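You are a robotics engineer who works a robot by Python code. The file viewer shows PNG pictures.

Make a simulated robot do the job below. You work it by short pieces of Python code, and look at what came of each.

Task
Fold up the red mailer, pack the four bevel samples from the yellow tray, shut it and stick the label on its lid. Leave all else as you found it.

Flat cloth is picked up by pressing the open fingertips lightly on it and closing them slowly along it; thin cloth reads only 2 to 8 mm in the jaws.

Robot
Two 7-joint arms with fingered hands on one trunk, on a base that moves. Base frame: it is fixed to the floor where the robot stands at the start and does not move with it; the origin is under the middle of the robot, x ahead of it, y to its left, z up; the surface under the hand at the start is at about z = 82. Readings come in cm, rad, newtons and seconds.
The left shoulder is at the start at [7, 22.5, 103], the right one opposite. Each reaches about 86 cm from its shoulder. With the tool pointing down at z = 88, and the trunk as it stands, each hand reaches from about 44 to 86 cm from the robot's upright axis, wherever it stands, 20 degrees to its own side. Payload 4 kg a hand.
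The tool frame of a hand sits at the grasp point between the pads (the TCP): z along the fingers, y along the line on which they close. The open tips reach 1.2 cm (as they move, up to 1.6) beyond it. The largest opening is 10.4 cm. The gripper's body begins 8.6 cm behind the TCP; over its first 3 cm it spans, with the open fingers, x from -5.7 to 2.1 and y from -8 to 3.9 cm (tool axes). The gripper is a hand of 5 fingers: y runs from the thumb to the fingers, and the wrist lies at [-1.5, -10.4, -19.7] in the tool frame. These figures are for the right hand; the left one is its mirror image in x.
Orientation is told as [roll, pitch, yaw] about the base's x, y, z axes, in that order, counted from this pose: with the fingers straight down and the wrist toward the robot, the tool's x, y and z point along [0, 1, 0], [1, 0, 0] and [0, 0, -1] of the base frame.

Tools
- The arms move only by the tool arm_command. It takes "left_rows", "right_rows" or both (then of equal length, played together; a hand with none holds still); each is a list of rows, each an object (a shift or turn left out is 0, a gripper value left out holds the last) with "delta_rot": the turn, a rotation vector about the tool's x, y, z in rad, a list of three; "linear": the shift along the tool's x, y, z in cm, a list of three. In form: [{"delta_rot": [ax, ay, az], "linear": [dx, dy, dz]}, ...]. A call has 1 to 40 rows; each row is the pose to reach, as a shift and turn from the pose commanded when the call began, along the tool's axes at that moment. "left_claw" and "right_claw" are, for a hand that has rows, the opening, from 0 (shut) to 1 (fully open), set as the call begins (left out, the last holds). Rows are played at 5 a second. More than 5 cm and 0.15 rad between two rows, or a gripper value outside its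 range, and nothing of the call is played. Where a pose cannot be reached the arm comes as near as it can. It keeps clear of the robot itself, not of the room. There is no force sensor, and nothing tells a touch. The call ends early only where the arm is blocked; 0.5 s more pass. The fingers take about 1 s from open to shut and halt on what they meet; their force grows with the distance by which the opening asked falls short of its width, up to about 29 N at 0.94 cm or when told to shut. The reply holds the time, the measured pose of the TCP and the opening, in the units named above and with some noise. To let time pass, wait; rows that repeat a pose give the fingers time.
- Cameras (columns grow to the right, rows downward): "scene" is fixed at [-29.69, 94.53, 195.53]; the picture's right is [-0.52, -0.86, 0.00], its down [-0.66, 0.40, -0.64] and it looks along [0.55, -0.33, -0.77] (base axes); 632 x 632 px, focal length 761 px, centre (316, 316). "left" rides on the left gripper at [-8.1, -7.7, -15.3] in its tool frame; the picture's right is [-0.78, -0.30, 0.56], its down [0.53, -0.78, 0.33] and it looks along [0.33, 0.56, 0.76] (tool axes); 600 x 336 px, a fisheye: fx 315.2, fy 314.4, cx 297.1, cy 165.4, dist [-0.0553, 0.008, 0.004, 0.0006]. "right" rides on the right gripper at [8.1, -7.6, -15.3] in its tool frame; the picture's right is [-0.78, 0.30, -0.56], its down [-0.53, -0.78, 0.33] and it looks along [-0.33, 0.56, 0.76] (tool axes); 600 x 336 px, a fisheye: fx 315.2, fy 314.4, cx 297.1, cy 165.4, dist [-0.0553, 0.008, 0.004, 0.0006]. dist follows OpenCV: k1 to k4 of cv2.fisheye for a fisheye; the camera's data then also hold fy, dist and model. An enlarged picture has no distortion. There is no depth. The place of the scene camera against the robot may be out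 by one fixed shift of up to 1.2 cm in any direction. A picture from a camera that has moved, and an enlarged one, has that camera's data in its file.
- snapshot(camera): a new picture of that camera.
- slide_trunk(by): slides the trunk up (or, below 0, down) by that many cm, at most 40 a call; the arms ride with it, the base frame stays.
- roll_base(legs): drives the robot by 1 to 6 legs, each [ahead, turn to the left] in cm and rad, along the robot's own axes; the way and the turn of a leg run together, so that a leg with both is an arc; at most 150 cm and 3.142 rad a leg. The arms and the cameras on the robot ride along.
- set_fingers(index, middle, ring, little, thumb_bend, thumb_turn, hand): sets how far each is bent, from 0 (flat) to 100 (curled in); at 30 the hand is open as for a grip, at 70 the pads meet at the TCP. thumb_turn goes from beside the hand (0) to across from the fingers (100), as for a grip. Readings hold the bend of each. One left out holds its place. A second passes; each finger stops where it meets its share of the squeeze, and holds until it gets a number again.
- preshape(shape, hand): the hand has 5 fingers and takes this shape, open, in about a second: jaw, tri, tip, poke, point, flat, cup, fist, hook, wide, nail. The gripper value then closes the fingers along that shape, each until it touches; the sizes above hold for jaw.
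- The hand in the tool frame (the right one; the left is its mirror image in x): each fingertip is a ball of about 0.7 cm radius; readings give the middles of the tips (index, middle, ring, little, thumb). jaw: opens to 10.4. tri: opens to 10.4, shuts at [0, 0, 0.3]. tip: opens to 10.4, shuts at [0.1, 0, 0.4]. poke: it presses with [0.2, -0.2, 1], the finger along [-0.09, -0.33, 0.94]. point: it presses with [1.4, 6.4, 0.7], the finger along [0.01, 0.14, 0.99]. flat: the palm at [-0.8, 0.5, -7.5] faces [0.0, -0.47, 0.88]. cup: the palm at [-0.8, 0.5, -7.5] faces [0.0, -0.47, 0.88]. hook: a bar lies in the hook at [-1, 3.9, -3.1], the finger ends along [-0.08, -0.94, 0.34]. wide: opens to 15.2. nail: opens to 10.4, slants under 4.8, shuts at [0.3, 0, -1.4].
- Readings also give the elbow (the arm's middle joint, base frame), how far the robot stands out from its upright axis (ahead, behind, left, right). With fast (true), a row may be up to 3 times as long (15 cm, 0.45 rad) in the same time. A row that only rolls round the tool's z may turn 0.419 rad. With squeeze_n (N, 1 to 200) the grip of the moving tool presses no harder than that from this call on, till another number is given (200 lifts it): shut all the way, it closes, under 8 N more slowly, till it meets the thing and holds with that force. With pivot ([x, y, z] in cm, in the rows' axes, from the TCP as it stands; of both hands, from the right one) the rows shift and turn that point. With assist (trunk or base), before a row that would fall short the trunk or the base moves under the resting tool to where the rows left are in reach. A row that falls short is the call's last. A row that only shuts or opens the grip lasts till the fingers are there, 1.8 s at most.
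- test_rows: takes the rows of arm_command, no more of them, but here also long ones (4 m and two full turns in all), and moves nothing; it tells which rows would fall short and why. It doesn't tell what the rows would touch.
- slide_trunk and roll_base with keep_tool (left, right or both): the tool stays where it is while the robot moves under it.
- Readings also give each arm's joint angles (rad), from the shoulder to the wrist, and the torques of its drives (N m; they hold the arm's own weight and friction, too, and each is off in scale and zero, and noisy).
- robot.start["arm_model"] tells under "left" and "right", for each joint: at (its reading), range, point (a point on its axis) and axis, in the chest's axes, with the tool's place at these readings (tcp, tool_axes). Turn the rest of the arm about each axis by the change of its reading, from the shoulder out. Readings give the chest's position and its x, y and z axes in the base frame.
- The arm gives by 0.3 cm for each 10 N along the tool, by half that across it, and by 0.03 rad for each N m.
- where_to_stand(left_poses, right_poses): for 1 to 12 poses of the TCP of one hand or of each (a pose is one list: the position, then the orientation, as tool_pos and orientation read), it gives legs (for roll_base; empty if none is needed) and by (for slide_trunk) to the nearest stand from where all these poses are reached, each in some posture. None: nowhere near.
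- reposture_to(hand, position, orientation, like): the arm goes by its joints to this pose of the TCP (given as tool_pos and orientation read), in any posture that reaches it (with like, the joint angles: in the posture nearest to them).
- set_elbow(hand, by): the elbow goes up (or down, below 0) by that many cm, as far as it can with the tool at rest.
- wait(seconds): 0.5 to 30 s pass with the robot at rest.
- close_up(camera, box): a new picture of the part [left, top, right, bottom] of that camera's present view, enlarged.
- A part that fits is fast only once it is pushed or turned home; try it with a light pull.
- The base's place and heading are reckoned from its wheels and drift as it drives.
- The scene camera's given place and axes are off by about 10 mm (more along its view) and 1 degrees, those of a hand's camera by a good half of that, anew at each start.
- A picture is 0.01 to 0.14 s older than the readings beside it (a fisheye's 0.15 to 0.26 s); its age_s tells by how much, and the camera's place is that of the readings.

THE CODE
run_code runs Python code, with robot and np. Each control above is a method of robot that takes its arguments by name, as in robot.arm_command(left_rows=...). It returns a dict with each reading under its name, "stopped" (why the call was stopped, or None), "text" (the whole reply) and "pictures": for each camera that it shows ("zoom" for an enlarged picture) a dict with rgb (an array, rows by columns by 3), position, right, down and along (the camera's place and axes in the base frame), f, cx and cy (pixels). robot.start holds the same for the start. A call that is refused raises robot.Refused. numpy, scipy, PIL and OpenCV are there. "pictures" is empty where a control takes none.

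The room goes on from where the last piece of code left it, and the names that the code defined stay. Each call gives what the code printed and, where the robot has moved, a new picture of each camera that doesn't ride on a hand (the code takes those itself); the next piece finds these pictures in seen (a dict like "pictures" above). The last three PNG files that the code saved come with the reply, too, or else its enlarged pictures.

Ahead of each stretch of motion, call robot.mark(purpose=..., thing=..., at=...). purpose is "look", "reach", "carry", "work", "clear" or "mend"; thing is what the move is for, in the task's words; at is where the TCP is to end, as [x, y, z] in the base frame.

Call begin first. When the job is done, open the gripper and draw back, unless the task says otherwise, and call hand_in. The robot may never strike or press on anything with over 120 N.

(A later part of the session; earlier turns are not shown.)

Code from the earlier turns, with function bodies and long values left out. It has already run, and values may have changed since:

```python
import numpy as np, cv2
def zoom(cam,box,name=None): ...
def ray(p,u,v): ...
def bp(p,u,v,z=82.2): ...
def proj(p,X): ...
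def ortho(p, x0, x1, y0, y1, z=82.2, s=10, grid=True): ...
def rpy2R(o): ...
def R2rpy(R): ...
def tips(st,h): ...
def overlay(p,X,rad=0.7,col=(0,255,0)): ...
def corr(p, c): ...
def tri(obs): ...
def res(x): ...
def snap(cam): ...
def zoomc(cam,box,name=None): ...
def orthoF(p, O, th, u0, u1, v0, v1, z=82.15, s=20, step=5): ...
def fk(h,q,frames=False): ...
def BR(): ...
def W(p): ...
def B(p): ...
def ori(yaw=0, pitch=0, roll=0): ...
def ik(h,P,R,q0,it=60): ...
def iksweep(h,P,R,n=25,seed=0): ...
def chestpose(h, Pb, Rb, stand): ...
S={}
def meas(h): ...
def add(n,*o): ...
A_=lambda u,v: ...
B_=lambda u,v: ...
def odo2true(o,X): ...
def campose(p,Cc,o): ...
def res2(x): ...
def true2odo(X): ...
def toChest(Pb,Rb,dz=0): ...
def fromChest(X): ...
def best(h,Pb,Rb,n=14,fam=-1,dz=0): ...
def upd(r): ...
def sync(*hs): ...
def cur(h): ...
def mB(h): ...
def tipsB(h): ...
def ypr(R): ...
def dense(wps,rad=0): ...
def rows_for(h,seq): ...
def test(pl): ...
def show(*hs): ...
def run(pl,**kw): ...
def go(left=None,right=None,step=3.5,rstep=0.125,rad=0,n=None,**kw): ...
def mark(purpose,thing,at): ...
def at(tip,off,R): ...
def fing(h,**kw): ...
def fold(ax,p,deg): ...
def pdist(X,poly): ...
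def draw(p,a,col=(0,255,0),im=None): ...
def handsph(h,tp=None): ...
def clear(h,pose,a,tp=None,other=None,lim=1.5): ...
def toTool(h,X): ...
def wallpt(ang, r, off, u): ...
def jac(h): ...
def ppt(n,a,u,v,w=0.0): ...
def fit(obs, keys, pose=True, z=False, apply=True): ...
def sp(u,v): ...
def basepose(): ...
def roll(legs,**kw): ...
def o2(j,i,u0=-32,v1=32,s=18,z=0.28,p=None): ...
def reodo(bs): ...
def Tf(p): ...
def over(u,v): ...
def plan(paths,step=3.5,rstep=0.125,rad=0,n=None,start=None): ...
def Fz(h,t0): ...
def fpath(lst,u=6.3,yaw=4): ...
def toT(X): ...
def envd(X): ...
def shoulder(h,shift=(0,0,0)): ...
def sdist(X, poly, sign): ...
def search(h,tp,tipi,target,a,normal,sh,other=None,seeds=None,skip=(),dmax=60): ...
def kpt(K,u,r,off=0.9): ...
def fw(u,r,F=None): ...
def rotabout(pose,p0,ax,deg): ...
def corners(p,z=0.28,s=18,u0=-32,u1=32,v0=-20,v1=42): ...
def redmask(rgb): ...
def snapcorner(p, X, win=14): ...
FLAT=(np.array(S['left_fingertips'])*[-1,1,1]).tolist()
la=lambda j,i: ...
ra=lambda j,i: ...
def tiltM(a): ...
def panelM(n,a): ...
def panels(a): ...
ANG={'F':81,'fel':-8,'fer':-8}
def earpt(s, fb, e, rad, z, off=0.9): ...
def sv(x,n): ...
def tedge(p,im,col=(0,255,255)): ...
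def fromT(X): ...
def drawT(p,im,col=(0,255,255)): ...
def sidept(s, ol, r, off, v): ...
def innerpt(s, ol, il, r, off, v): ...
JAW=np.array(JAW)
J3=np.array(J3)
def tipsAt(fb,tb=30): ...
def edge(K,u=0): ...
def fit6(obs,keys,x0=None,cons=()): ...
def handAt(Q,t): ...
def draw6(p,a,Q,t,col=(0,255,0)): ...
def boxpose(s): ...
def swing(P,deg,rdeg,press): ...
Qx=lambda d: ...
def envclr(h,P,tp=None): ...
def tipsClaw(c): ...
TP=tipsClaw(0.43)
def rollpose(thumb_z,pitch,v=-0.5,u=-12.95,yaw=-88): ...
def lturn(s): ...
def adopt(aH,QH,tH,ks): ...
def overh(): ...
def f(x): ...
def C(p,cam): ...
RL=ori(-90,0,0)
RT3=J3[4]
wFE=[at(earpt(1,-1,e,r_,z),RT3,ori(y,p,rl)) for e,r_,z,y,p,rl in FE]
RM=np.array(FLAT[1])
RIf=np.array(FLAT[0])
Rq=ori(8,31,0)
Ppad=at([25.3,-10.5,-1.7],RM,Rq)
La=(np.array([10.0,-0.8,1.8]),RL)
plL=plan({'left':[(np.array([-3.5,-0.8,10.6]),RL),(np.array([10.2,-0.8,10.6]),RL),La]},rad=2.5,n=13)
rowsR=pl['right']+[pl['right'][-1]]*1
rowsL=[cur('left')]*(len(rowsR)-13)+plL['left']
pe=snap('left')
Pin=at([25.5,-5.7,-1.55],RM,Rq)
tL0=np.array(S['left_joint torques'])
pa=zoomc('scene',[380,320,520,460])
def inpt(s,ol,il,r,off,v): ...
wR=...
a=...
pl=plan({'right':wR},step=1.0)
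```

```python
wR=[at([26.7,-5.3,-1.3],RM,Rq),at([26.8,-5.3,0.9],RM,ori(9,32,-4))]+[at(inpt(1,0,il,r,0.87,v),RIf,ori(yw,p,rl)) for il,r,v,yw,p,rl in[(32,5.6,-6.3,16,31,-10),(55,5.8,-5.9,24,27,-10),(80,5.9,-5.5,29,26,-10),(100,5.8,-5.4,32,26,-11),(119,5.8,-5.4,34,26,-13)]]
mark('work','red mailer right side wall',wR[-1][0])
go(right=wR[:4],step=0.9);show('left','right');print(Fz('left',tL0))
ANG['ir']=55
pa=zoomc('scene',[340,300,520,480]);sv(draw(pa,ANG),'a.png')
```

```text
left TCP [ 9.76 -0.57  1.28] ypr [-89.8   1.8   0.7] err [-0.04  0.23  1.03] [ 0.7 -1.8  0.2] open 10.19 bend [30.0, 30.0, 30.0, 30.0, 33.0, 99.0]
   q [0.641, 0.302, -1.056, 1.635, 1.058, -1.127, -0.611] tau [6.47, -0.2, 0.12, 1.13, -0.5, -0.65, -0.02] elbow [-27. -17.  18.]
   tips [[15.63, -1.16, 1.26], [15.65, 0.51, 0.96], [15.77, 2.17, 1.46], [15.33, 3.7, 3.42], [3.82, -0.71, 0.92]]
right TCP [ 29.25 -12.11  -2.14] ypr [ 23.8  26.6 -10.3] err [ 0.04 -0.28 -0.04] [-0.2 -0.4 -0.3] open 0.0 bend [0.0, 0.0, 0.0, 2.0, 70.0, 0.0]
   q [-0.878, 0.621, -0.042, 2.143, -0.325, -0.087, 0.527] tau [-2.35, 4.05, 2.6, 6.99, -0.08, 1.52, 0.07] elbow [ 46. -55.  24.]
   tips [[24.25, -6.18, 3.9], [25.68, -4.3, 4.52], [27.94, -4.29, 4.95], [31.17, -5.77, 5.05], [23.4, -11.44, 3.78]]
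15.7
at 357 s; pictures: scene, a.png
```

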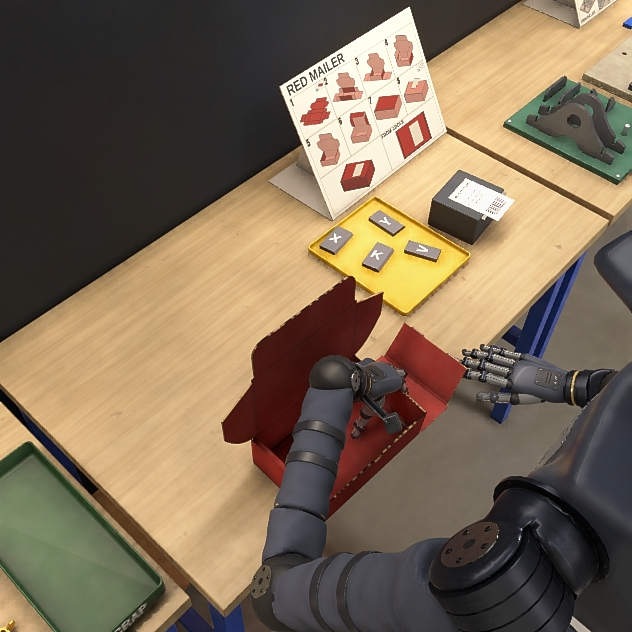

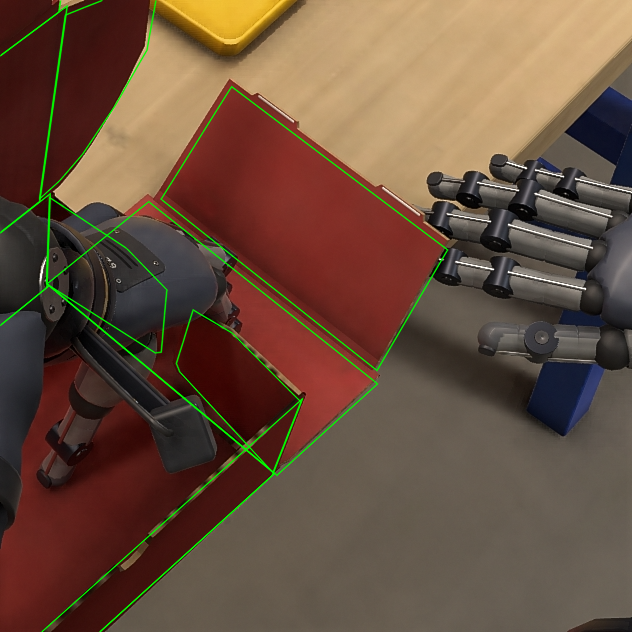

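```python
wR[-1]=at(inpt(1,0,122,5.8,0.85,-5.4),RIf,ori(35,26,-14))
go(right=wR[4:],step=1.0);show('left','right');print(Fz('left',tL0))
ANG['ir']=120
pa=zoomc('scene',[340,300,520,480]);sv(draw(pa,ANG),'a.png')
pe=snap('right');sv(pe['rgb'],'c.png')
```

```text
left TCP [ 9.75 -0.53  1.08] ypr [-89.7   1.5   0.7] err [-0.05  0.27  0.83] [ 0.7 -1.5  0.3] open 9.61 bend [30.0, 30.0, 30.0, 30.0, 35.0, 97.0]
   q [0.641, 0.3, -1.058, 1.632, 1.054, -1.131, -0.609] tau [6.76, -0.25, 0.55, 1.73, -0.29, -0.44, 0.0] elbow [-27. -17.  18.]
   tips [[15.62, -1.1, 1.04], [15.76, 0.62, 0.93], [15.75, 2.23, 1.23], [15.32, 3.75, 3.19], [3.84, -0.52, 0.79]]
right TCP [ 24.35 -10.4   -0.4 ] ypr [ 34.8  26.4 -13.9] err [ 0.04 -0.28 -0.03] [ 0.2  0.3 -0.2] open 9.59 bend [1.0, 1.0, 0.0, 2.0, 70.0, 0.0]
   q [-0.73, 0.777, -0.227, 2.203, -0.314, -0.185, 0.48] tau [-0.36, 4.75, 1.53, 6.74, -0.19, 1.24, 0.02] elbow [ 50. -50.  24.]
   tips [[18.11, -5.77, 5.54], [19.02, -3.62, 6.2], [21.21, -3.19, 6.76], [24.49, -4.04, 6.96], [18.18, -11.02, 5.18]]
14.5
at 360 s; pictures: scene, a.png, c.png
```

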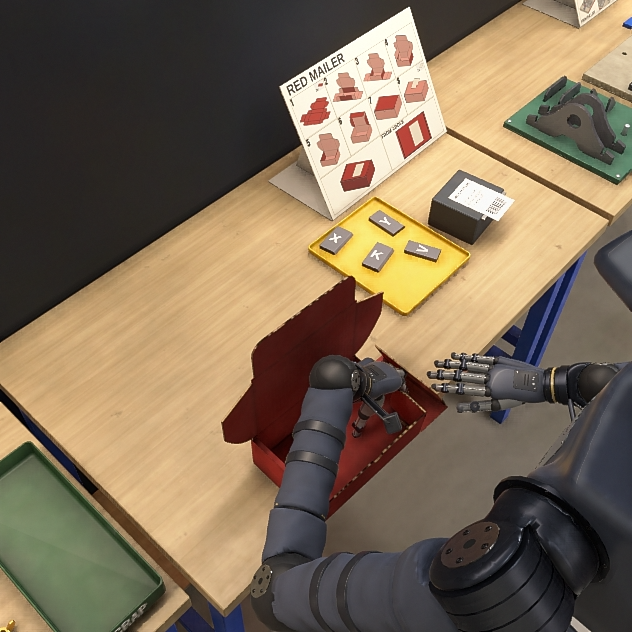

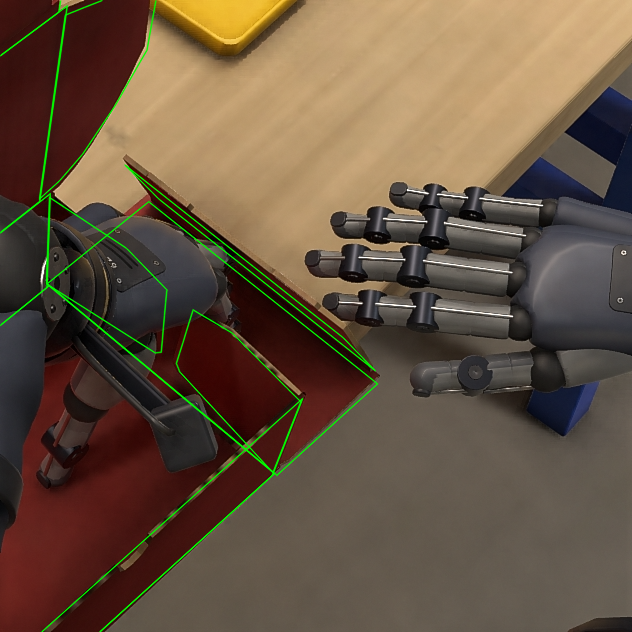

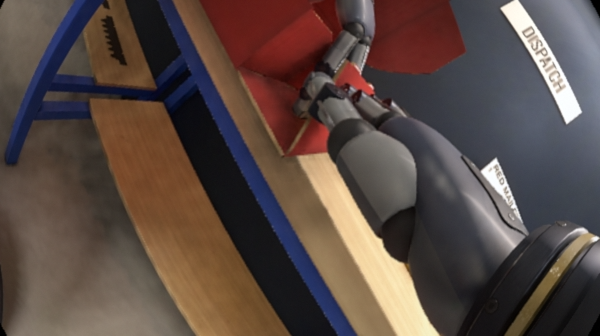

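```python
Rq=ori(10,31,-2)
Pin=at([18.3,-6.85,-1.6],RIf,Rq);print((Pin[0]+np.array(FLAT)@Rq.T).round(1),fromT([22.5,-13.38+0.017*22.5,0]))
wR=[at([21.5,-5.9,6.3],RIf,ori(30,26,-10)),at([25.3,-6.8,4.6],RIf,ori(24,27,-7)),at([24.5,-11.3,1.5],RIf,ori(16,29,-4)),at([18.6,-10.8,-1.7],RIf,Rq),Pin]
plR=plan({'right':wR},rad=1.5,n=17)
Lh=(np.array([-3.9,-0.7,0.25]),RL)
plL=plan({'left':[(np.array([10.2,-0.8,10.6]),RL),(np.array([-3.7,-0.7,10.6]),RL),(np.array([-3.9,-0.7,1.8]),RL)]},rad=2.5,n=12)
rowsL=[cur('left')]*3+plL['left']+[(np.array([-3.9,-0.7,0.8]),RL),Lh]
ANG['ir']=57
print([clear('right',p,ANG,tp=FLAT,lim=0.5) for p in plR['right']][4:]);print([clear('left',p,ANG,tp=JAW,lim=0.5) for p in rowsL][3:])
pl={'left':rowsL,'right':plR['right']};print(test(pl)[:40])
```

```text
[[ 18.3  -6.8  -1.6]
 [ 20.2  -5.4  -1.4]
 [ 22.5  -5.9  -1.4]
 [ 25.2  -8.   -1.4]
 [ 16.2 -11.9  -1.7]] [20.135 -4.536  0.   ]
[[('ir', 'indexT', 0.3)], [], [], [], [], [], [], [], [], [], [('or', 'middleT', 0.5)], [('or', 'indexT', 0.3), ('ir', 'middleT', 0.4)], [('or', 'indexT', 0.1), ('ir', 'middleT', 0.3), ('table', 'middleT', 0.2)]]
[[('base', 'thumbT', 0.2), ('fer', 'index', 0.5), ('ker', 'ring', 0.4), ('or', 'middleT', 0.2), ('table', 'middleT', 0.3)], [], [], [], [], [], [], [], [], [], [], [('base', 'thumbT', 0.5)], [('base', 'thumbT', -0.5), ('table', 'middleT', -0.3)], [('base', 'ringT', -0.7), ('table', 'indexT', -0.7)]]
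every row is in reach
left fingertips at
at 362 s; pictures: scene
```

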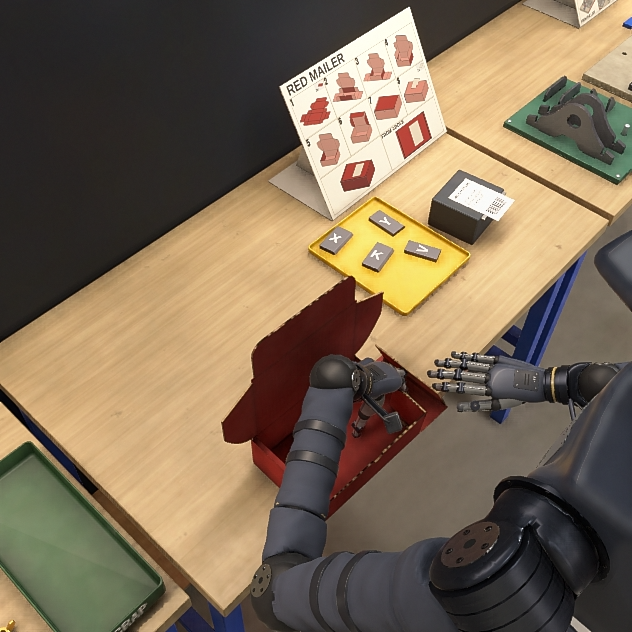

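```python
plL=plan({'left':[(np.array([10.2,-0.8,10.6]),RL),(np.array([-3.7,-0.7,10.6]),RL),(np.array([-3.9,-0.7,1.8]),RL)]},rad=2.5,n=12)
rowsL=[cur('left')]*4+plL['left']+[(np.array([-3.9,-0.7,0.8]),RL),(np.array([-3.9,-0.7,0.15]),RL)]
plR=plan({'right':wR},rad=1.5,n=18)
mark('reach','red mailer right side wall',Pin[0])
run({'left':rowsL,'right':plR['right']});show('left','right')
pa=zoomc('scene',[280,290,510,520]);sv(draw(pa,ANG),'a.png')
pe=snap('left');sv(draw(pe,ANG),'c.png')
```

```text
left TCP [-3.97 -0.37  1.14] ypr [-89.7   1.3   0.9] err [-0.07  0.33  0.99] [ 0.9 -1.3  0.3] open 9.68 bend [30.0, 30.0, 30.0, 30.0, 34.0, 97.0]
   q [0.539, 0.625, -0.901, 1.772, 1.267, -1.148, -0.834] tau [5.9, 2.97, 1.4, 0.38, -0.84, -0.41, -0.05] elbow [-37. -21.  20.]
   tips [[1.89, -0.94, 1.07], [1.87, 0.69, 1.01], [2.03, 2.39, 1.27], [1.61, 3.9, 3.24], [-9.87, -0.4, 1.01]]
right TCP [ 20.78 -13.7   -8.43] ypr [10.4 31.1 -2.3] err [-0.05 -0.19  0.09] [ 0.1 -0.2  0.4] open 0.02 bend [0.0, 1.0, 0.0, 2.0, 70.0, 0.0]
   q [-0.824, 0.056, -0.082, 1.915, -0.414, 0.106, 0.326] tau [-5.0, -0.25, -0.79, 5.81, 0.11, 1.13, 0.04] elbow [ 28. -59.  19.]
   tips [[18.05, -7.18, -1.37], [20.11, -5.64, -1.18], [22.37, -6.24, -1.1], [24.99, -8.23, -1.57], [16.21, -12.05, -1.65]]
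at 367 s; pictures: scene, a.png, c.png
```

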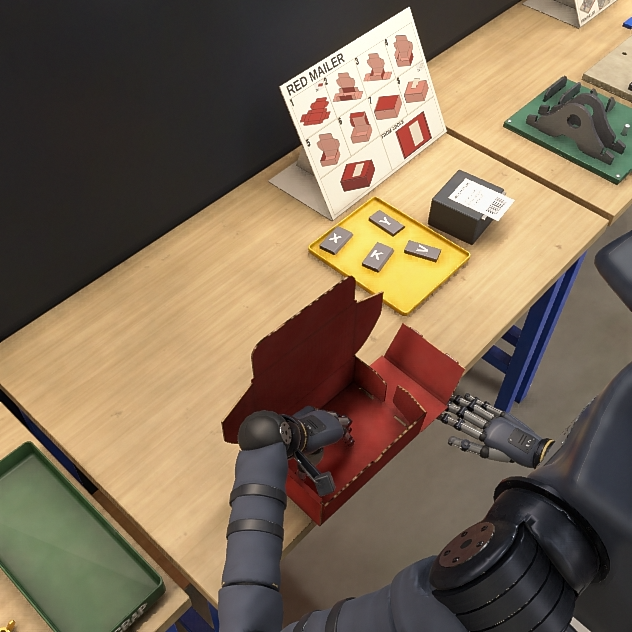

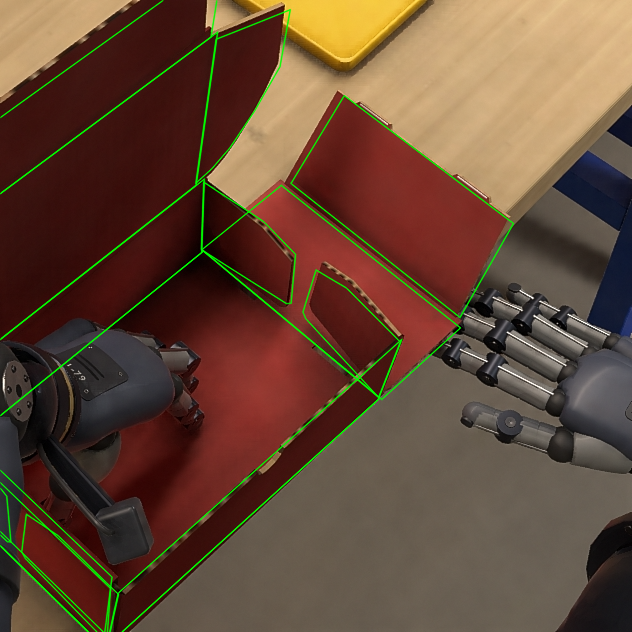

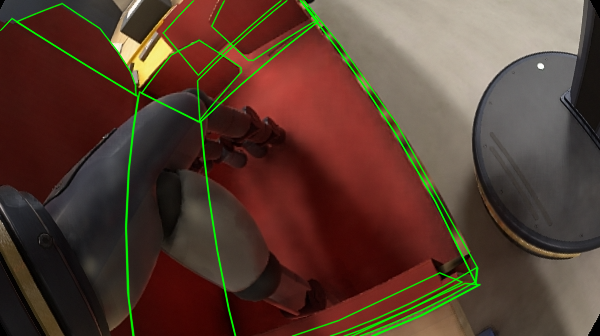

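```python
ANG['fer']=78
tR0=np.array(S['right_joint torques']);tL1=np.array(S['left_joint torques'])
def spt(s,ol,r,off,v): return sidept(s,ol,r,-off,v)
OL=[(8,6.4,-6.75,10,32,-4),(25,6.3,-6.6,15,31,-10),(46,6.2,-6.2,25,29,-10),(68,6.2,-5.8,36,27,-9),(93,6.1,-5.6,46,26,-8)]
wR=[at(spt(1,ol,r,0.87,v),RIf,ori(y,p,rl)) for ol,r,v,y,p,rl in OL]
for P,b_ in zip(wR,OL):
    a=dict(ANG);a['or']=b_[0];print(b_[0],clear('right',P,a,tp=FLAT,lim=0.5),[c for c in clear('left',mB('left'),a,tp=JAW,lim=1.5) if c[0]=='ir'])
mark('work','red mailer right side wall',wR[-1][0])
go(right=wR[:3],step=0.8);show('left','right');print(Fz('right',tR0),Fz('left',tL1))
ANG['or']=46
pa=zoomc('scene',[280,290,510,520]);sv(draw(pa,ANG),'a.png')
```

```text
8 [('or', 'indexT', -0.7), ('ir', 'middleT', -0.2), ('table', 'middleT', 0.2)] []
25 [('or', 'indexT', -0.6), ('ir', 'middleT', 0.2)] []
46 [('or', 'indexT', -0.4), ('ir', 'indexT', 0.3)] []
68 [('or', 'indexT', -0.1)] []
93 [('fer', 'indexT', -0.7), ('or', 'indexT', -0.1)] []
left TCP [-4.05 -0.43  1.23] ypr [-89.6   1.2   0.9] err [-0.15  0.27  1.08] [ 0.9 -1.2  0.4] open 9.56 bend [30.0, 30.0, 30.0, 30.0, 38.0, 97.0]
   q [0.539, 0.625, -0.899, 1.773, 1.265, -1.147, -0.829] tau [6.01, 3.38, 0.59, 1.01, -0.98, -0.86, -0.07] elbow [-37. -21.  20.]
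   tips [[1.81, -1.0, 1.15], [1.89, 0.76, 1.0], [1.95, 2.33, 1.36], [1.53, 3.85, 3.32], [-9.75, -0.58, 0.9]]
right TCP [ 21.95 -11.85  -2.44] ypr [ 24.8  28.9 -10.1] err [-0.11 -0.04 -0.02] [-0.  -0.1 -0.2] open 0.02 bend [0.0, 0.0, 0.0, 2.0, 70.0, 0.0]
   q [-0.794, 0.463, -0.195, 2.152, -0.346, -0.138, 0.356] tau [-2.64, 1.91, 0.32, 7.88, -0.05, 1.57, 0.1] elbow [ 41. -55.  21.]
   tips [[16.81, -6.23, 4.4], [18.42, -4.29, 4.4], [20.63, -4.4, 4.95], [23.7, -5.68, 4.88], [16.21, -11.51, 3.61]]
-5.3 0.4
at 371 s; pictures: scene, a.png
```

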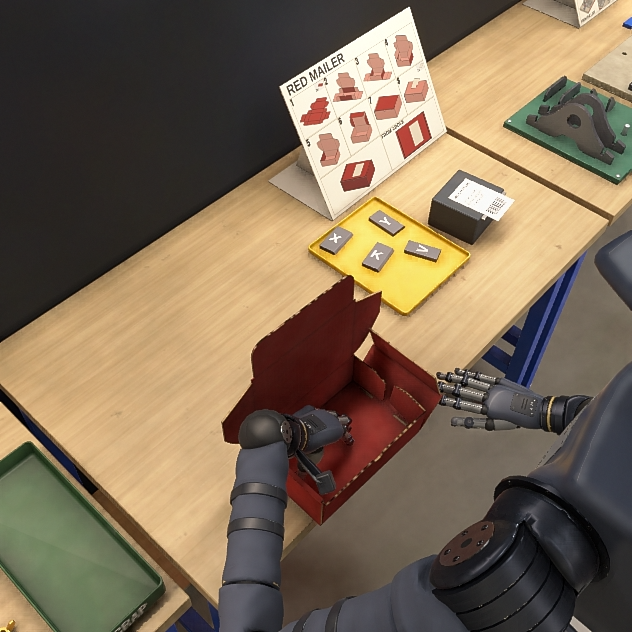

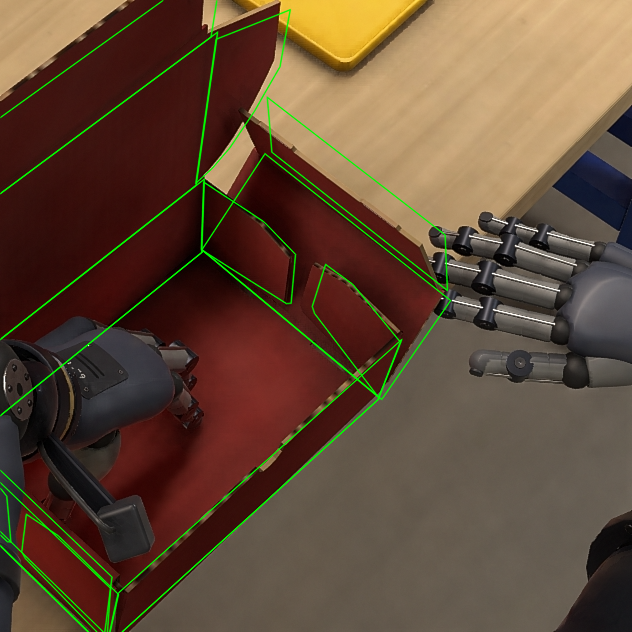

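```python
ANG['ir']=62
wR[-1]=at(spt(1,92,6.1,0.9,-5.6),RIf,ori(46,26,-8))
go(right=wR[3:],step=0.9);show('left','right')
ANG.update({'or':91,'fer':92,'ker':92})
pa=zoomc('scene',[280,290,510,520]);sv(draw(pa,ANG),'a.png')
RMf=TP[1];RTh=TP[4]
def rollR(thumb_z,pitch,v=-0.5,u=12.95,yaw=88): return at([u,v,thumb_z],RTh,ori(yaw,pitch,0))
PpreR=(np.array([24.5,-0.8,10.5]),ori(84,40,0))
seqR=[at([22.0,0.8,12.8],RMf,ori(86,41,0)),at([20.3,0.7,9.3],RMf,ori(87,42,0)),at([15.8,0.6,10.0],RMf,ori(87,42,0)),at([12.4,0.6,10.3],RMf,ori(88,42,0)),rollR(5.7,39,u=13.7),rollR(5.0,28,u=13.35),rollR(4.5,19,u=13.2),rollR(4.1,8,u=13.05),rollR(4.1,-3,u=13.0)]
wR=[at([17.5,-5.6,6.0],RIf,ori(50,25,-5)),at([21.5,-4.0,9.5],RIf,ori(65,28,-2)),PpreR]
pl=plan({'right':wR},step=2.5,rad=1.5);print([envclr('right',p,FLAT) for p in pl['right']]);a=dict(ANG);a['or']=40;a['ir']=60;print([clear('right',p,a,tp=FLAT,lim=0.5) for p in pl['right']])
print(test(plan({'right':wR+seqR},step=3.5))[:200]);print([envclr('right',p,TP) for p in seqR])
```

```text
left TCP [-3.86 -0.42  1.19] ypr [-89.6   1.3   1. ] err [0.04 0.28 1.04] [ 1.  -1.3  0.4] open 9.38 bend [30.0, 30.0, 30.0, 30.0, 38.0, 97.0]
   q [0.539, 0.625, -0.899, 1.773, 1.267, -1.145, -0.831] tau [5.11, 3.87, 0.84, 1.11, -0.72, -0.75, -0.08] elbow [-37. -21.  20.]
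   tips [[2.0, -0.98, 1.12], [2.08, 0.78, 0.98], [2.14, 2.34, 1.33], [1.71, 3.86, 3.3], [-9.6, -0.39, 0.97]]
right TCP [19.85 -9.54  0.2 ] ypr [45.5 26.2 -8. ] err [ 0.31 -0.09  0.04] [ 0.1  0.1 -0.4] open 9.59 bend [2.0, 0.0, 0.0, 3.0, 70.0, 0.0]
   q [-0.44, 0.981, -0.517, 2.183, -0.147, -0.178, 0.522] tau [2.31, 4.41, 2.89, 7.47, -0.13, 1.96, 0.04] elbow [ 53. -42.  25.]
   tips [[13.19, -5.75, 6.53], [13.86, -3.29, 6.64], [15.97, -2.58, 7.15], [19.39, -2.73, 7.1], [14.31, -10.86, 6.29]]
[('indexT', 5.6), ('indexT', 5.5), ('indexT', 5.6), ('indexT', 6.6), ('indexT', 7.8), ('indexT', 9.5), ('wrist', 10.5), ('wrist', 11.2), ('wrist', 12.1), ('wrist', 12.5), ('wrist', 12.1)]
[[('ir', 'ringT', -0.8)], [('ir', 'ringT', -0.7)], [('ir', 'indexT', -0.9)], [('ir', 'indexT', 0.1)], [], [], [], [], [], [], []]
every row is in reach
right fingertips at the last pose, as now bent (base frame): [[22.7, 56.3, 88.3], [24.6, 57.8, 87.8], [26.8, 57.5, 88.4], [29.5, 55.6, 89.3], [20.6, 52.0, 90.8]]
[('thumbT', 8.3), ('thumbT', 4.8), ('thumbT', 5.5), ('thumbT', 5.8), ('thumbT', 5.0), ('thumbT', 4.3), ('thumbT', 3.8), ('thumbT', 3.4), ('middleT', 3.0)]
at 375 s; pictures: scene, a.png
```

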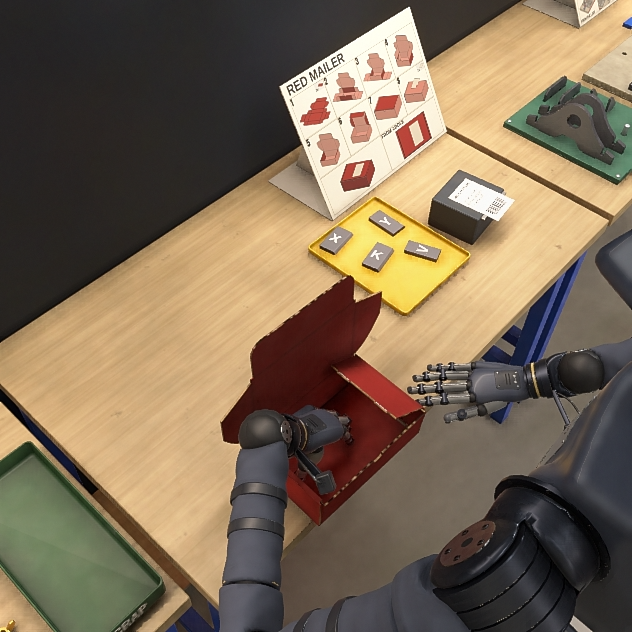

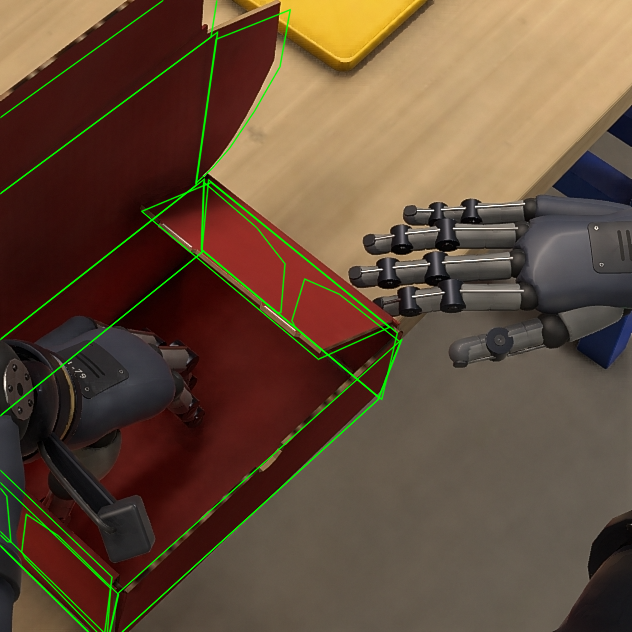

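```python
mark('reach','red mailer right inner wall',seqR[1][0])
run(pl)
upd(robot.preshape(shape='jaw',hand='right'))
ANG.update({'or':40,'ir':60,'fer':80,'ker':84})
pa=zoomc('scene',[280,290,510,520]);sv(draw(pa,ANG),'a.png')
pe=snap('right');sv(draw(pe,ANG),'c.png');show('right')
```

```text
right TCP [24.55 -0.96 10.49] ypr [84.  39.9 -0. ] err [ 0.05 -0.16 -0.01] [ 0.  -0.1  0. ] open 9.71 bend [29.0, 29.0, 27.0, 24.0, 33.0, 93.0]
   q [0.503, 1.185, -0.986, 1.676, -0.428, 0.958, 1.26] tau [9.91, 9.29, 6.48, 2.48, 0.94, 0.38, 0.08] elbow [ 57. -28.  31.]
   tips [[19.71, -1.04, 14.22], [19.91, 0.62, 14.04], [20.07, 2.35, 14.63], [21.77, 3.83, 16.07], [28.38, -2.01, 6.7]]
at 380 s; pictures: scene, a.png, c.png
```

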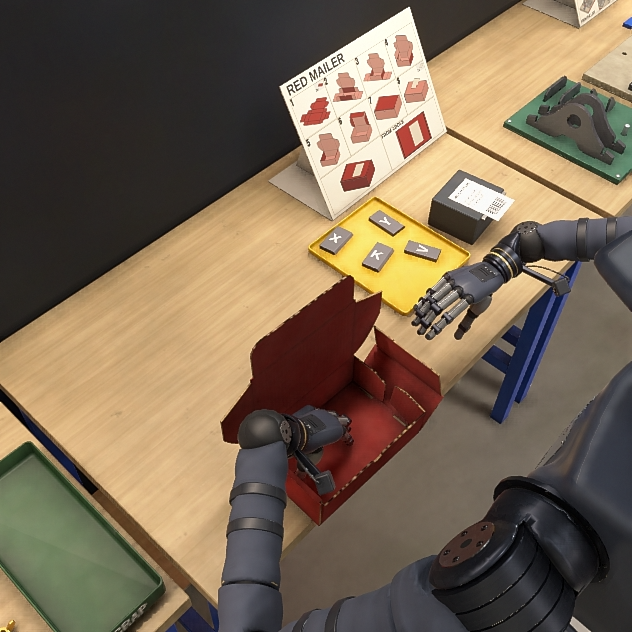

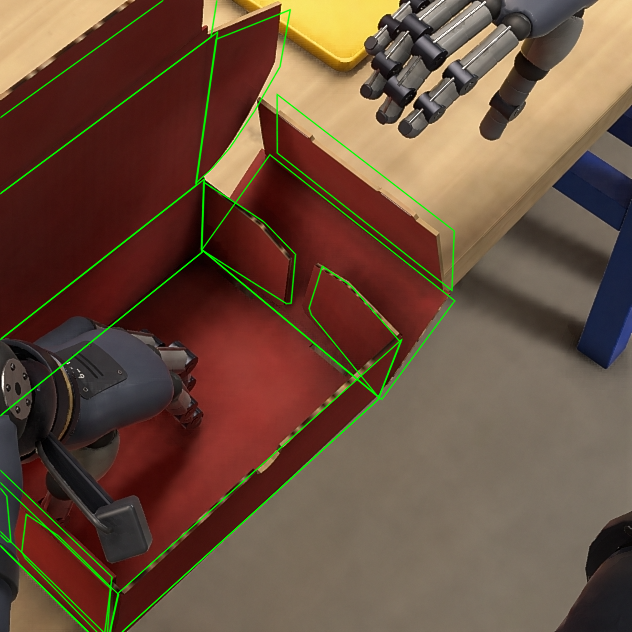

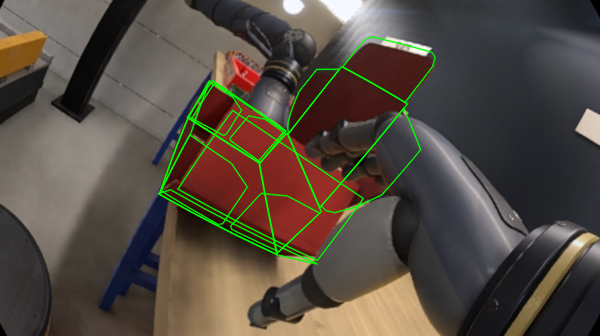

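```python
seqR[1]=at([19.0,0.7,9.6],RMf,ori(87,42,0));seqR[0]=at([21.3,0.8,11.8],RMf,ori(86,41,0))
pl=plan({'right':seqR[:5]},step=1.4,rad=1.0);print(test(plan({'right':seqR},step=2))[:100])
mark('work','red mailer right inner wall',seqR[-1][0])
run(pl,right_claw=0.43);show('right');tR0=np.array(S['right_joint torques'])
ANG.update({'or':84,'ir':88,'fer':90,'ker':90})
pa=zoomc('scene',[310,330,460,480]);sv(pa['rgb'],'a.png')
pe=snap('left');sv(pe['rgb'],'b.png')
pf=snap('right');sv(pf['rgb'],'c.png')
```

```text
every row is in reach
right fingertips at the last pose, as now bent (base frame): [[24.0, 52.7, 85.
right TCP [11.57 -0.76  7.89] ypr [88.2 39.  -0.1] err [-0.09 -0.32  0.08] [ 0.1 -0.   0.2] open 4.45 bend [53.0, 52.0, 53.0, 53.0, 53.0, 100.0]
   q [0.627, 0.915, -1.145, 1.705, -0.651, 0.749, 1.422] tau [10.76, 5.03, 5.79, 3.83, 0.58, 0.19, 0.06] elbow [ 51. -22.  26.]
   tips [[8.89, -1.22, 9.43], [8.95, 0.35, 9.35], [9.33, 2.08, 9.83], [9.98, 3.6, 10.86], [13.74, -0.79, 5.8]]
at 387 s; pictures: scene, a.png, b.png, c.png
```

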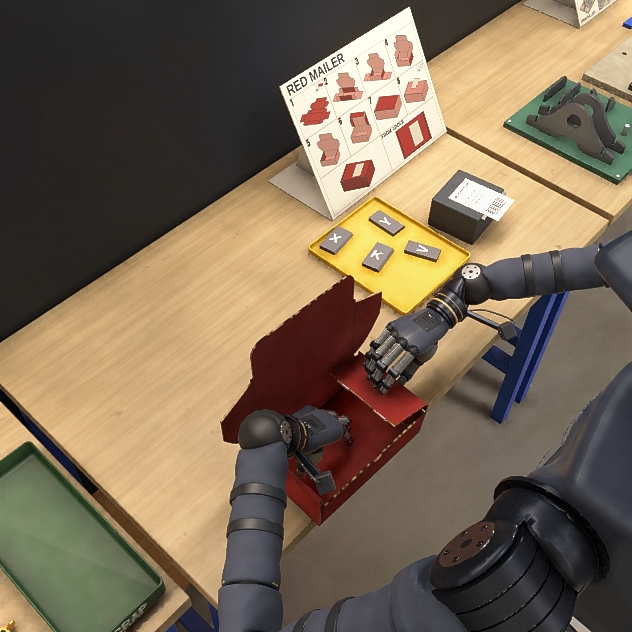

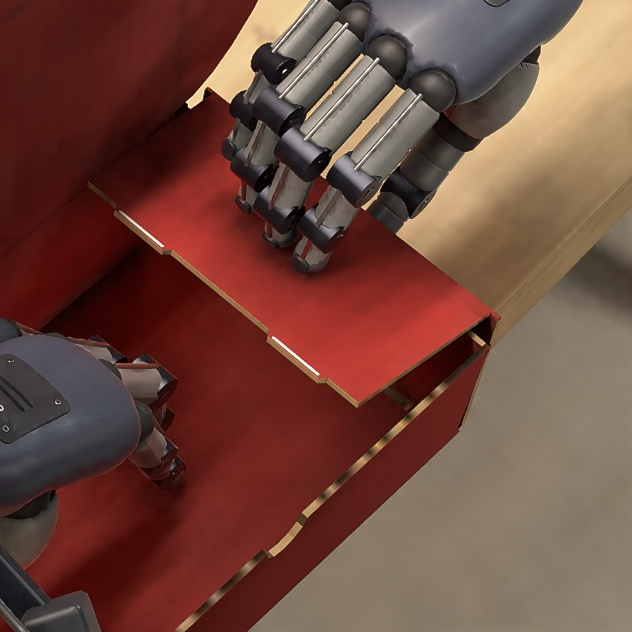

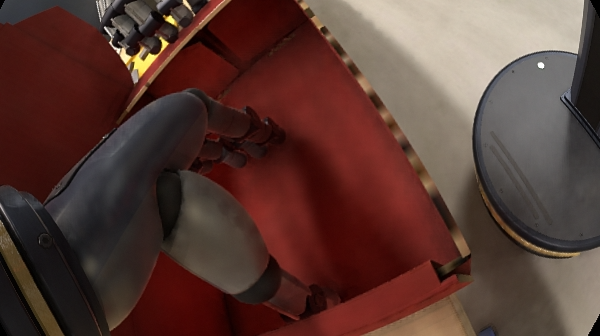

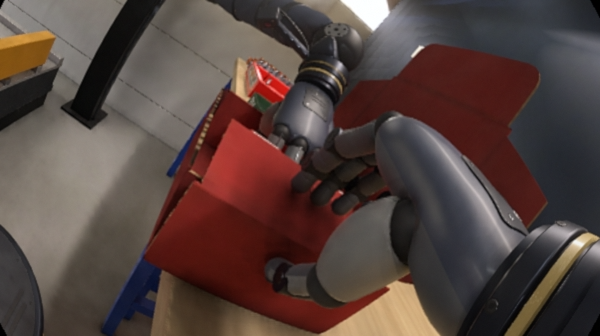

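```python
go(right=[rollR(5.0,28,u=13.3),rollR(4.5,19,u=13.15,yaw=90)],step=0.6,rstep=0.05);show('right');print(Fz('right',tR0))
if abs(mB('right')[0][2]-cur('right')[0][2])<0.45:
    go(right=[rollR(4.1,8,u=13.05,yaw=92),rollR(4.0,-3,u=13.0,yaw=94)],step=0.6,rstep=0.05);show('right','left')
pa=zoomc('scene',[310,330,460,480]);sv(pa['rgb'],'a.png')
pe=zoomc('left',[150,0,350,200]);sv(pe['rgb'],'b.png')
```

```text
right TCP [10.38 -0.65  5.93] ypr [90.2 18.9 -0.2] err [-0.13 -0.15  0.15] [ 0.2 -0.1  0.2] open 4.43 bend [53.0, 52.0, 53.0, 53.0, 53.0, 100.0]
   q [0.977, 0.878, -1.492, 1.801, -1.112, 0.616, 1.96] tau [12.27, 2.87, 5.36, 1.8, 0.31, -0.1, 0.04] elbow [ 51. -17.  30.]
   tips [[7.35, -1.21, 6.46], [7.42, 0.37, 6.59], [7.52, 2.1, 6.96], [7.73, 3.64, 8.14], [13.13, -0.61, 4.71]]
-0.4
right TCP [ 9.93 -0.83  4.19] ypr [94.1 -3.2 -0.1] err [-0.15 -0.12 -0.01] [ 0.1 -0.1  0.1] open 4.5 bend [52.0, 53.0, 53.0, 53.0, 53.0, 100.0]
   q [1.257, 0.703, -1.759, 1.829, -1.567, 0.745, 2.519] tau [13.39, 1.65, 6.63, 1.63, 0.3, -0.17, 0.06] elbow [ 46. -10.  34.]
   tips [[6.97, -1.58, 3.54], [7.01, -0.01, 3.6], [6.73, 1.72, 4.07], [6.37, 3.24, 5.24], [13.03, -0.58, 4.04]]
left TCP [-4.09 -0.46  1.27] ypr [-89.6   1.5   1. ] err [-0.19  0.24  1.12] [ 1.  -1.5  0.3] open 9.25 bend [30.0, 30.0, 30.0, 30.0, 38.0, 97.0]
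   q [0.541, 0.627, -0.899, 1.775, 1.269, -1.148, -0.833] tau [5.82, 2.86, 0.24, 0.85, -0.94, -0.92, 0.02] elbow [-37. -21.  20.]
   tips [[1.78, -1.04, 1.22], [1.85, 0.73, 1.07], [1.91, 2.29, 1.43], [1.48, 3.81, 3.4], [-9.64, -0.65, 1.07]]
at 395 s; pictures: scene, a.png, b.png
```

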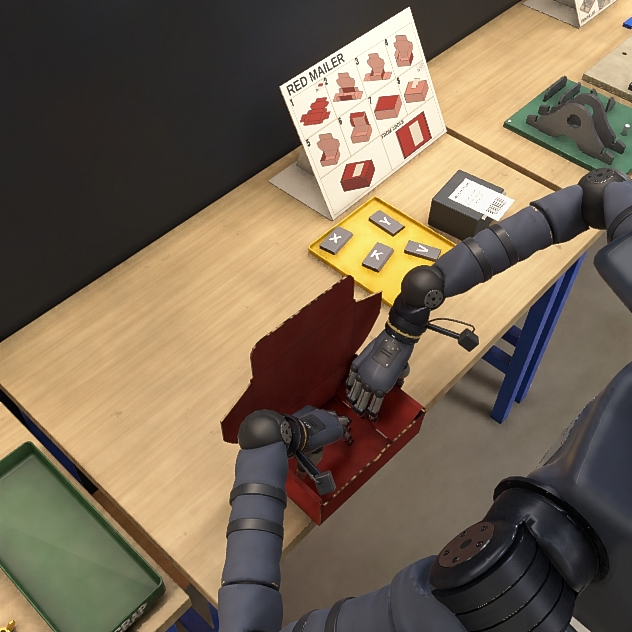

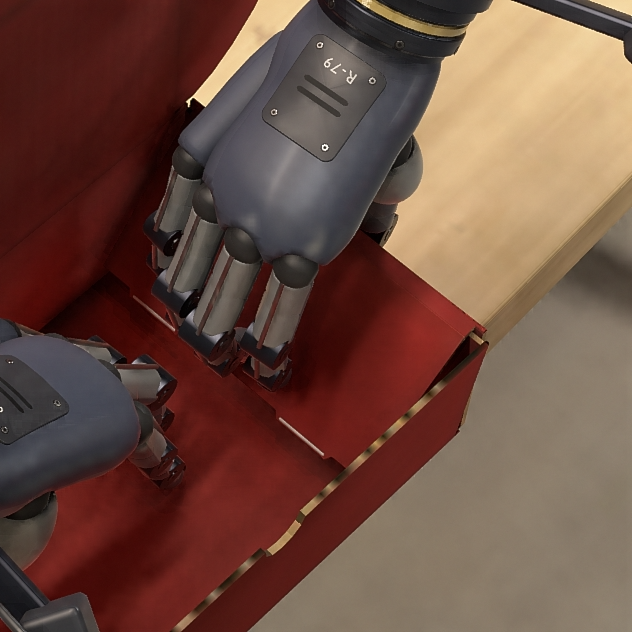

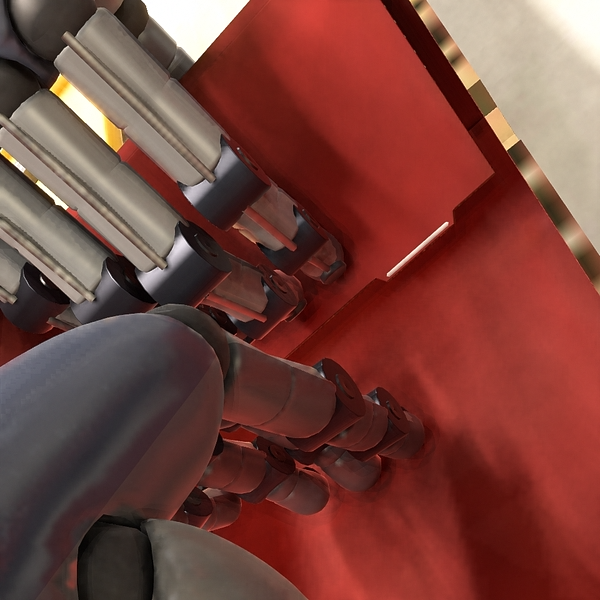

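```python
Rp=ori(96,0,0)
P1=(np.array([11.0,-0.5,2.6]),Rp);P2=(np.array([11.45,-0.5,2.1]),Rp)
print(test(plan({'right':[P1,P2]},step=0.7))[:40])
mark('work','red mailer right inner wall',P2[0])
go(right=[P1],n=3,right_claw=0.28,squeeze_n=12);show('right')
run({'right':[P2]*6},right_claw=0,squeeze_n=200);show('right','left')
pa=zoomc('scene',[310,330,460,480]);sv(pa['rgb'],'a.png')
pe=zoomc('left',[150,0,350,200]);sv(pe['rgb'],'b.png')
```

```text
every row is in reach
right fingertips a
right TCP [11.12 -0.71  2.71] ypr [95.7 -0.3 -0.1] err [ 0.12 -0.21  0.11] [ 0.1 -0.3 -0.3] open 3.17 bend [61.0, 61.0, 61.0, 61.0, 59.0, 100.0]
   q [1.199, 0.735, -1.735, 1.784, -1.477, 0.723, 2.342] tau [13.51, 0.45, 6.91, 2.4, 0.18, -1.16, -0.02] elbow [ 47. -12.  33.]
   tips [[9.18, -1.5, 2.36], [9.1, 0.21, 2.46], [9.0, 1.78, 2.75], [8.54, 3.27, 4.01], [12.93, -0.65, 2.5]]
right TCP [11.53 -0.67  2.55] ypr [96.1  0.1 -0.3] err [ 0.08 -0.17  0.45] [0.3 0.1 0.1] open 2.21 bend [66.0, 67.0, 66.0, 63.0, 62.0, 100.0]
   q [1.19, 0.745, -1.73, 1.778, -1.461, 0.723, 2.311] tau [10.51, -1.16, 5.07, 2.16, 0.11, -1.23, -0.16] elbow [ 47. -12.  33.]
   tips [[10.07, -1.28, 2.38], [9.97, 0.3, 2.49], [9.95, 1.91, 2.71], [9.37, 3.29, 3.77], [12.86, -0.52, 2.47]]
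left TCP [-4.04 -0.48  1.26] ypr [-89.6   1.2   0.9] err [-0.14  0.22  1.11] [ 0.9 -1.2  0.4] open 9.26 bend [30.0, 30.0, 30.0, 30.0, 38.0, 97.0]
   q [0.541, 0.625, -0.899, 1.773, 1.264, -1.148, -0.829] tau [5.01, 3.11, 0.42, 1.76, -0.39, -0.73, -0.05] elbow [-37. -21.  20.]
   tips [[1.82, -1.04, 1.18], [1.9, 0.72, 1.03], [1.96, 2.29, 1.39], [1.54, 3.8, 3.36], [-9.59, -0.67, 1.09]]
at 401 s; pictures: scene, a.png, b.png
```

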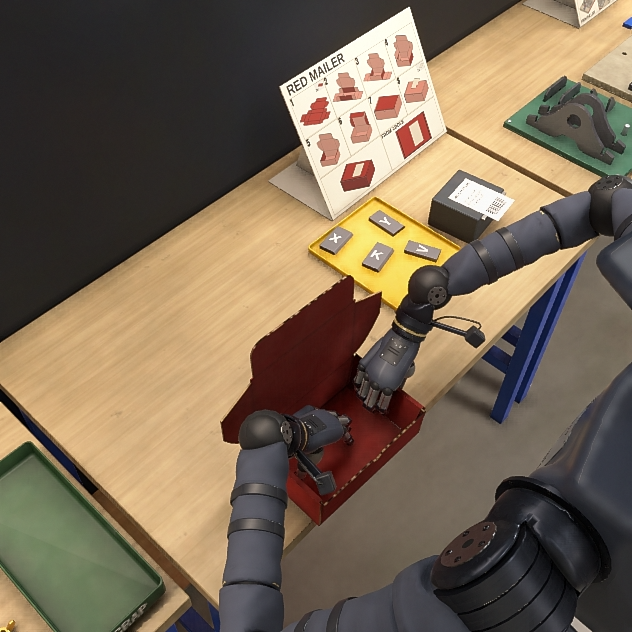

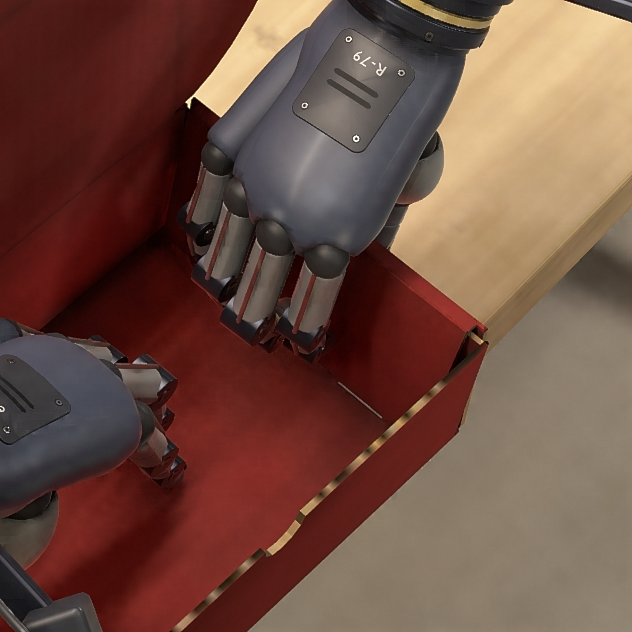

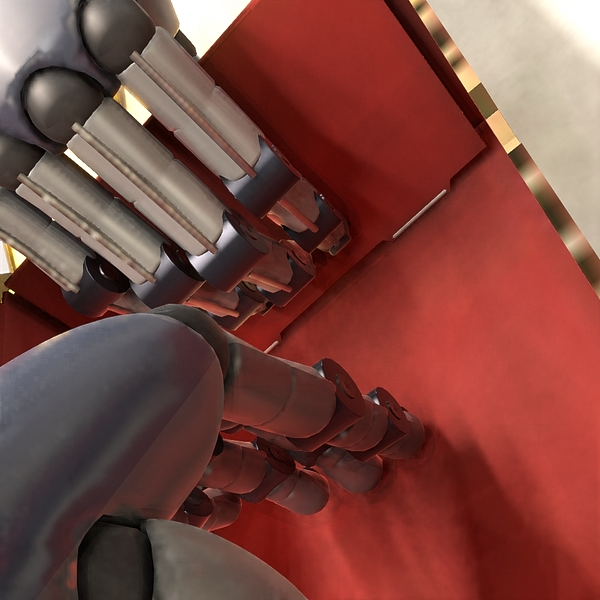

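```python
P3=(np.array([11.75,-0.5,2.85]),Rp)
run({'right':[(np.array([11.6,-0.5,2.5]),Rp)]+[P3]*4},right_claw=0);show('right','left')
pa=zoomc('scene',[310,330,460,480]);sv(pa['rgb'],'a.png')
pe=zoomc('left',[150,0,350,200]);sv(pe['rgb'],'b.png')
```

```text
right TCP [11.87 -0.52  2.58] ypr [95.9 -0.2 -0.2] err [ 0.12 -0.02 -0.27] [ 0.2 -0.2 -0.1] open 1.14 bend [69.0, 70.0, 70.0, 68.0, 66.0, 100.0]
   q [1.194, 0.756, -1.728, 1.785, -1.461, 0.728, 2.313] tau [14.47, -1.36, 7.79, 4.11, 0.82, -1.24, 0.04] elbow [ 47. -12.  33.]
   tips [[10.93, -1.44, 2.33], [10.76, 0.39, 2.41], [10.62, 2.03, 2.78], [10.2, 3.65, 3.77], [12.74, -0.49, 2.49]]
left TCP [-4.07 -0.43  1.27] ypr [-89.7   1.3   0.8] err [-0.17  0.27  1.12] [ 0.8 -1.3  0.3] open 9.23 bend [30.0, 30.0, 30.0, 30.0, 38.0, 97.0]
   q [0.541, 0.627, -0.899, 1.775, 1.267, -1.148, -0.831] tau [5.61, 2.58, 0.11, 0.97, -0.68, -0.74, 0.04] elbow [-37. -21.  20.]
   tips [[1.79, -1.0, 1.2], [1.87, 0.76, 1.05], [1.93, 2.33, 1.4], [1.51, 3.85, 3.36], [-9.62, -0.62, 1.1]]
at 405 s; pictures: scene, a.png, b.png
```

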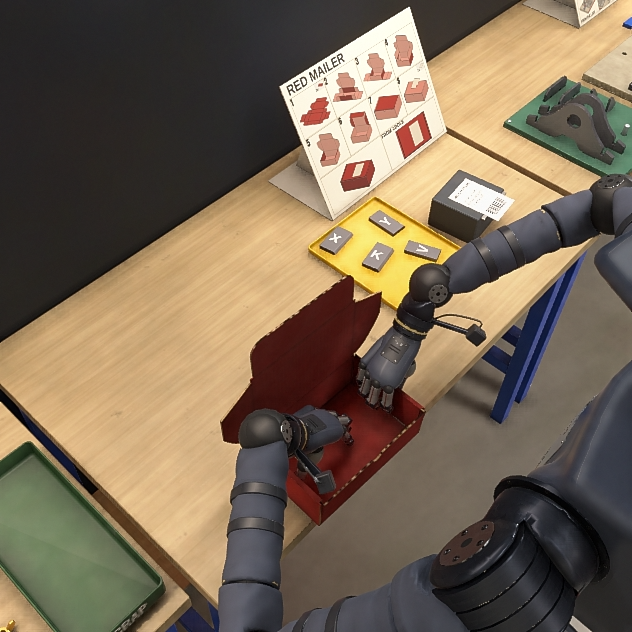

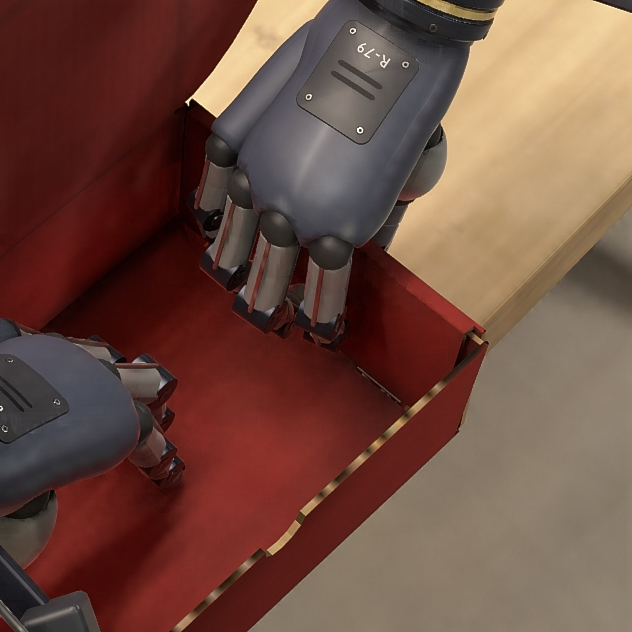

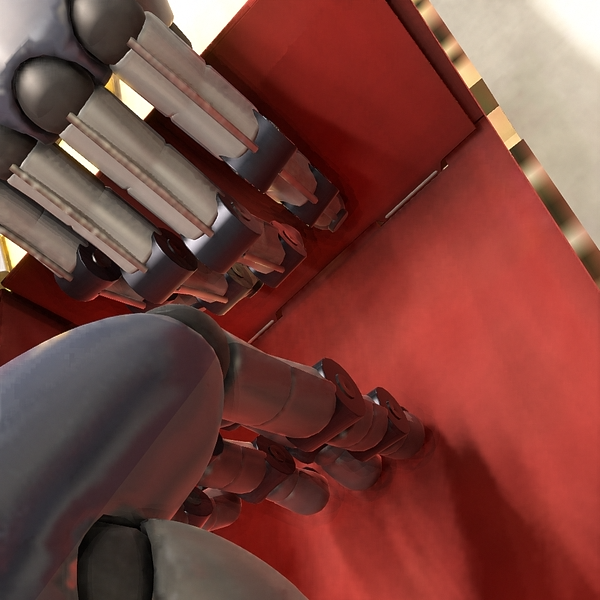

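```python
P4=(np.array([11.75,-0.5,1.9]),Rp)
run({'right':[(np.array([11.75,-0.5,2.3]),Rp),P4,P4]});show('right')
pe0=zoomc('left',[230,20,330,120]);sv(pe0['rgb'],'a.png')
mark('clear','red mailer right wall',[11.3,-0.5,5])
run({'right':[(np.array([11.7,-0.5,2.3]),Rp),(np.array([11.6,-0.5,2.6]),Rp),(np.array([11.4,-0.5,4.0]),Rp),(np.array([11.2,-0.5,6.0]),Rp)]},right_claw=0.5);show('right')
pe=zoomc('left',[190,0,340,150]);sv(pe['rgb'],'b.png')
pa=zoomc('scene',[340,350,440,450]);sv(pa['rgb'],'c.png')
```

```text
right TCP [11.89 -0.65  2.6 ] ypr [96.1 -0.1 -0.5] err [ 0.14 -0.15  0.7 ] [ 0.5 -0.   0.1] open 1.08 bend [70.0, 70.0, 70.0, 68.0, 66.0, 100.0]
   q [1.187, 0.754, -1.726, 1.778, -1.456, 0.726, 2.297] tau [9.43, -1.59, 3.96, 0.79, 0.0, -1.02, -0.17] elbow [ 48. -12.  33.]
   tips [[10.88, -1.36, 2.28], [10.86, 0.22, 2.42], [10.88, 1.96, 2.67], [10.22, 3.5, 3.81], [12.77, -0.62, 2.51]]
right TCP [11.02 -0.77  6.09] ypr [96.1 -0.1 -0.3] err [-0.18 -0.27  0.09] [ 0.4 -0.1  0.1] open 5.17 bend [51.0, 51.0, 51.0, 50.0, 52.0, 100.0]
   q [1.265, 0.764, -1.726, 1.85, -1.452, 0.759, 2.379] tau [14.24, 0.26, 7.47, 2.03, 0.43, -0.45, 0.0] elbow [ 48. -12.  35.]
   tips [[7.87, -1.79, 5.7], [7.77, -0.1, 5.67], [7.54, 1.63, 6.15], [7.03, 3.14, 7.3], [14.73, -0.42, 5.83]]
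at 410 s; pictures: scene, a.png, b.png, c.png
```

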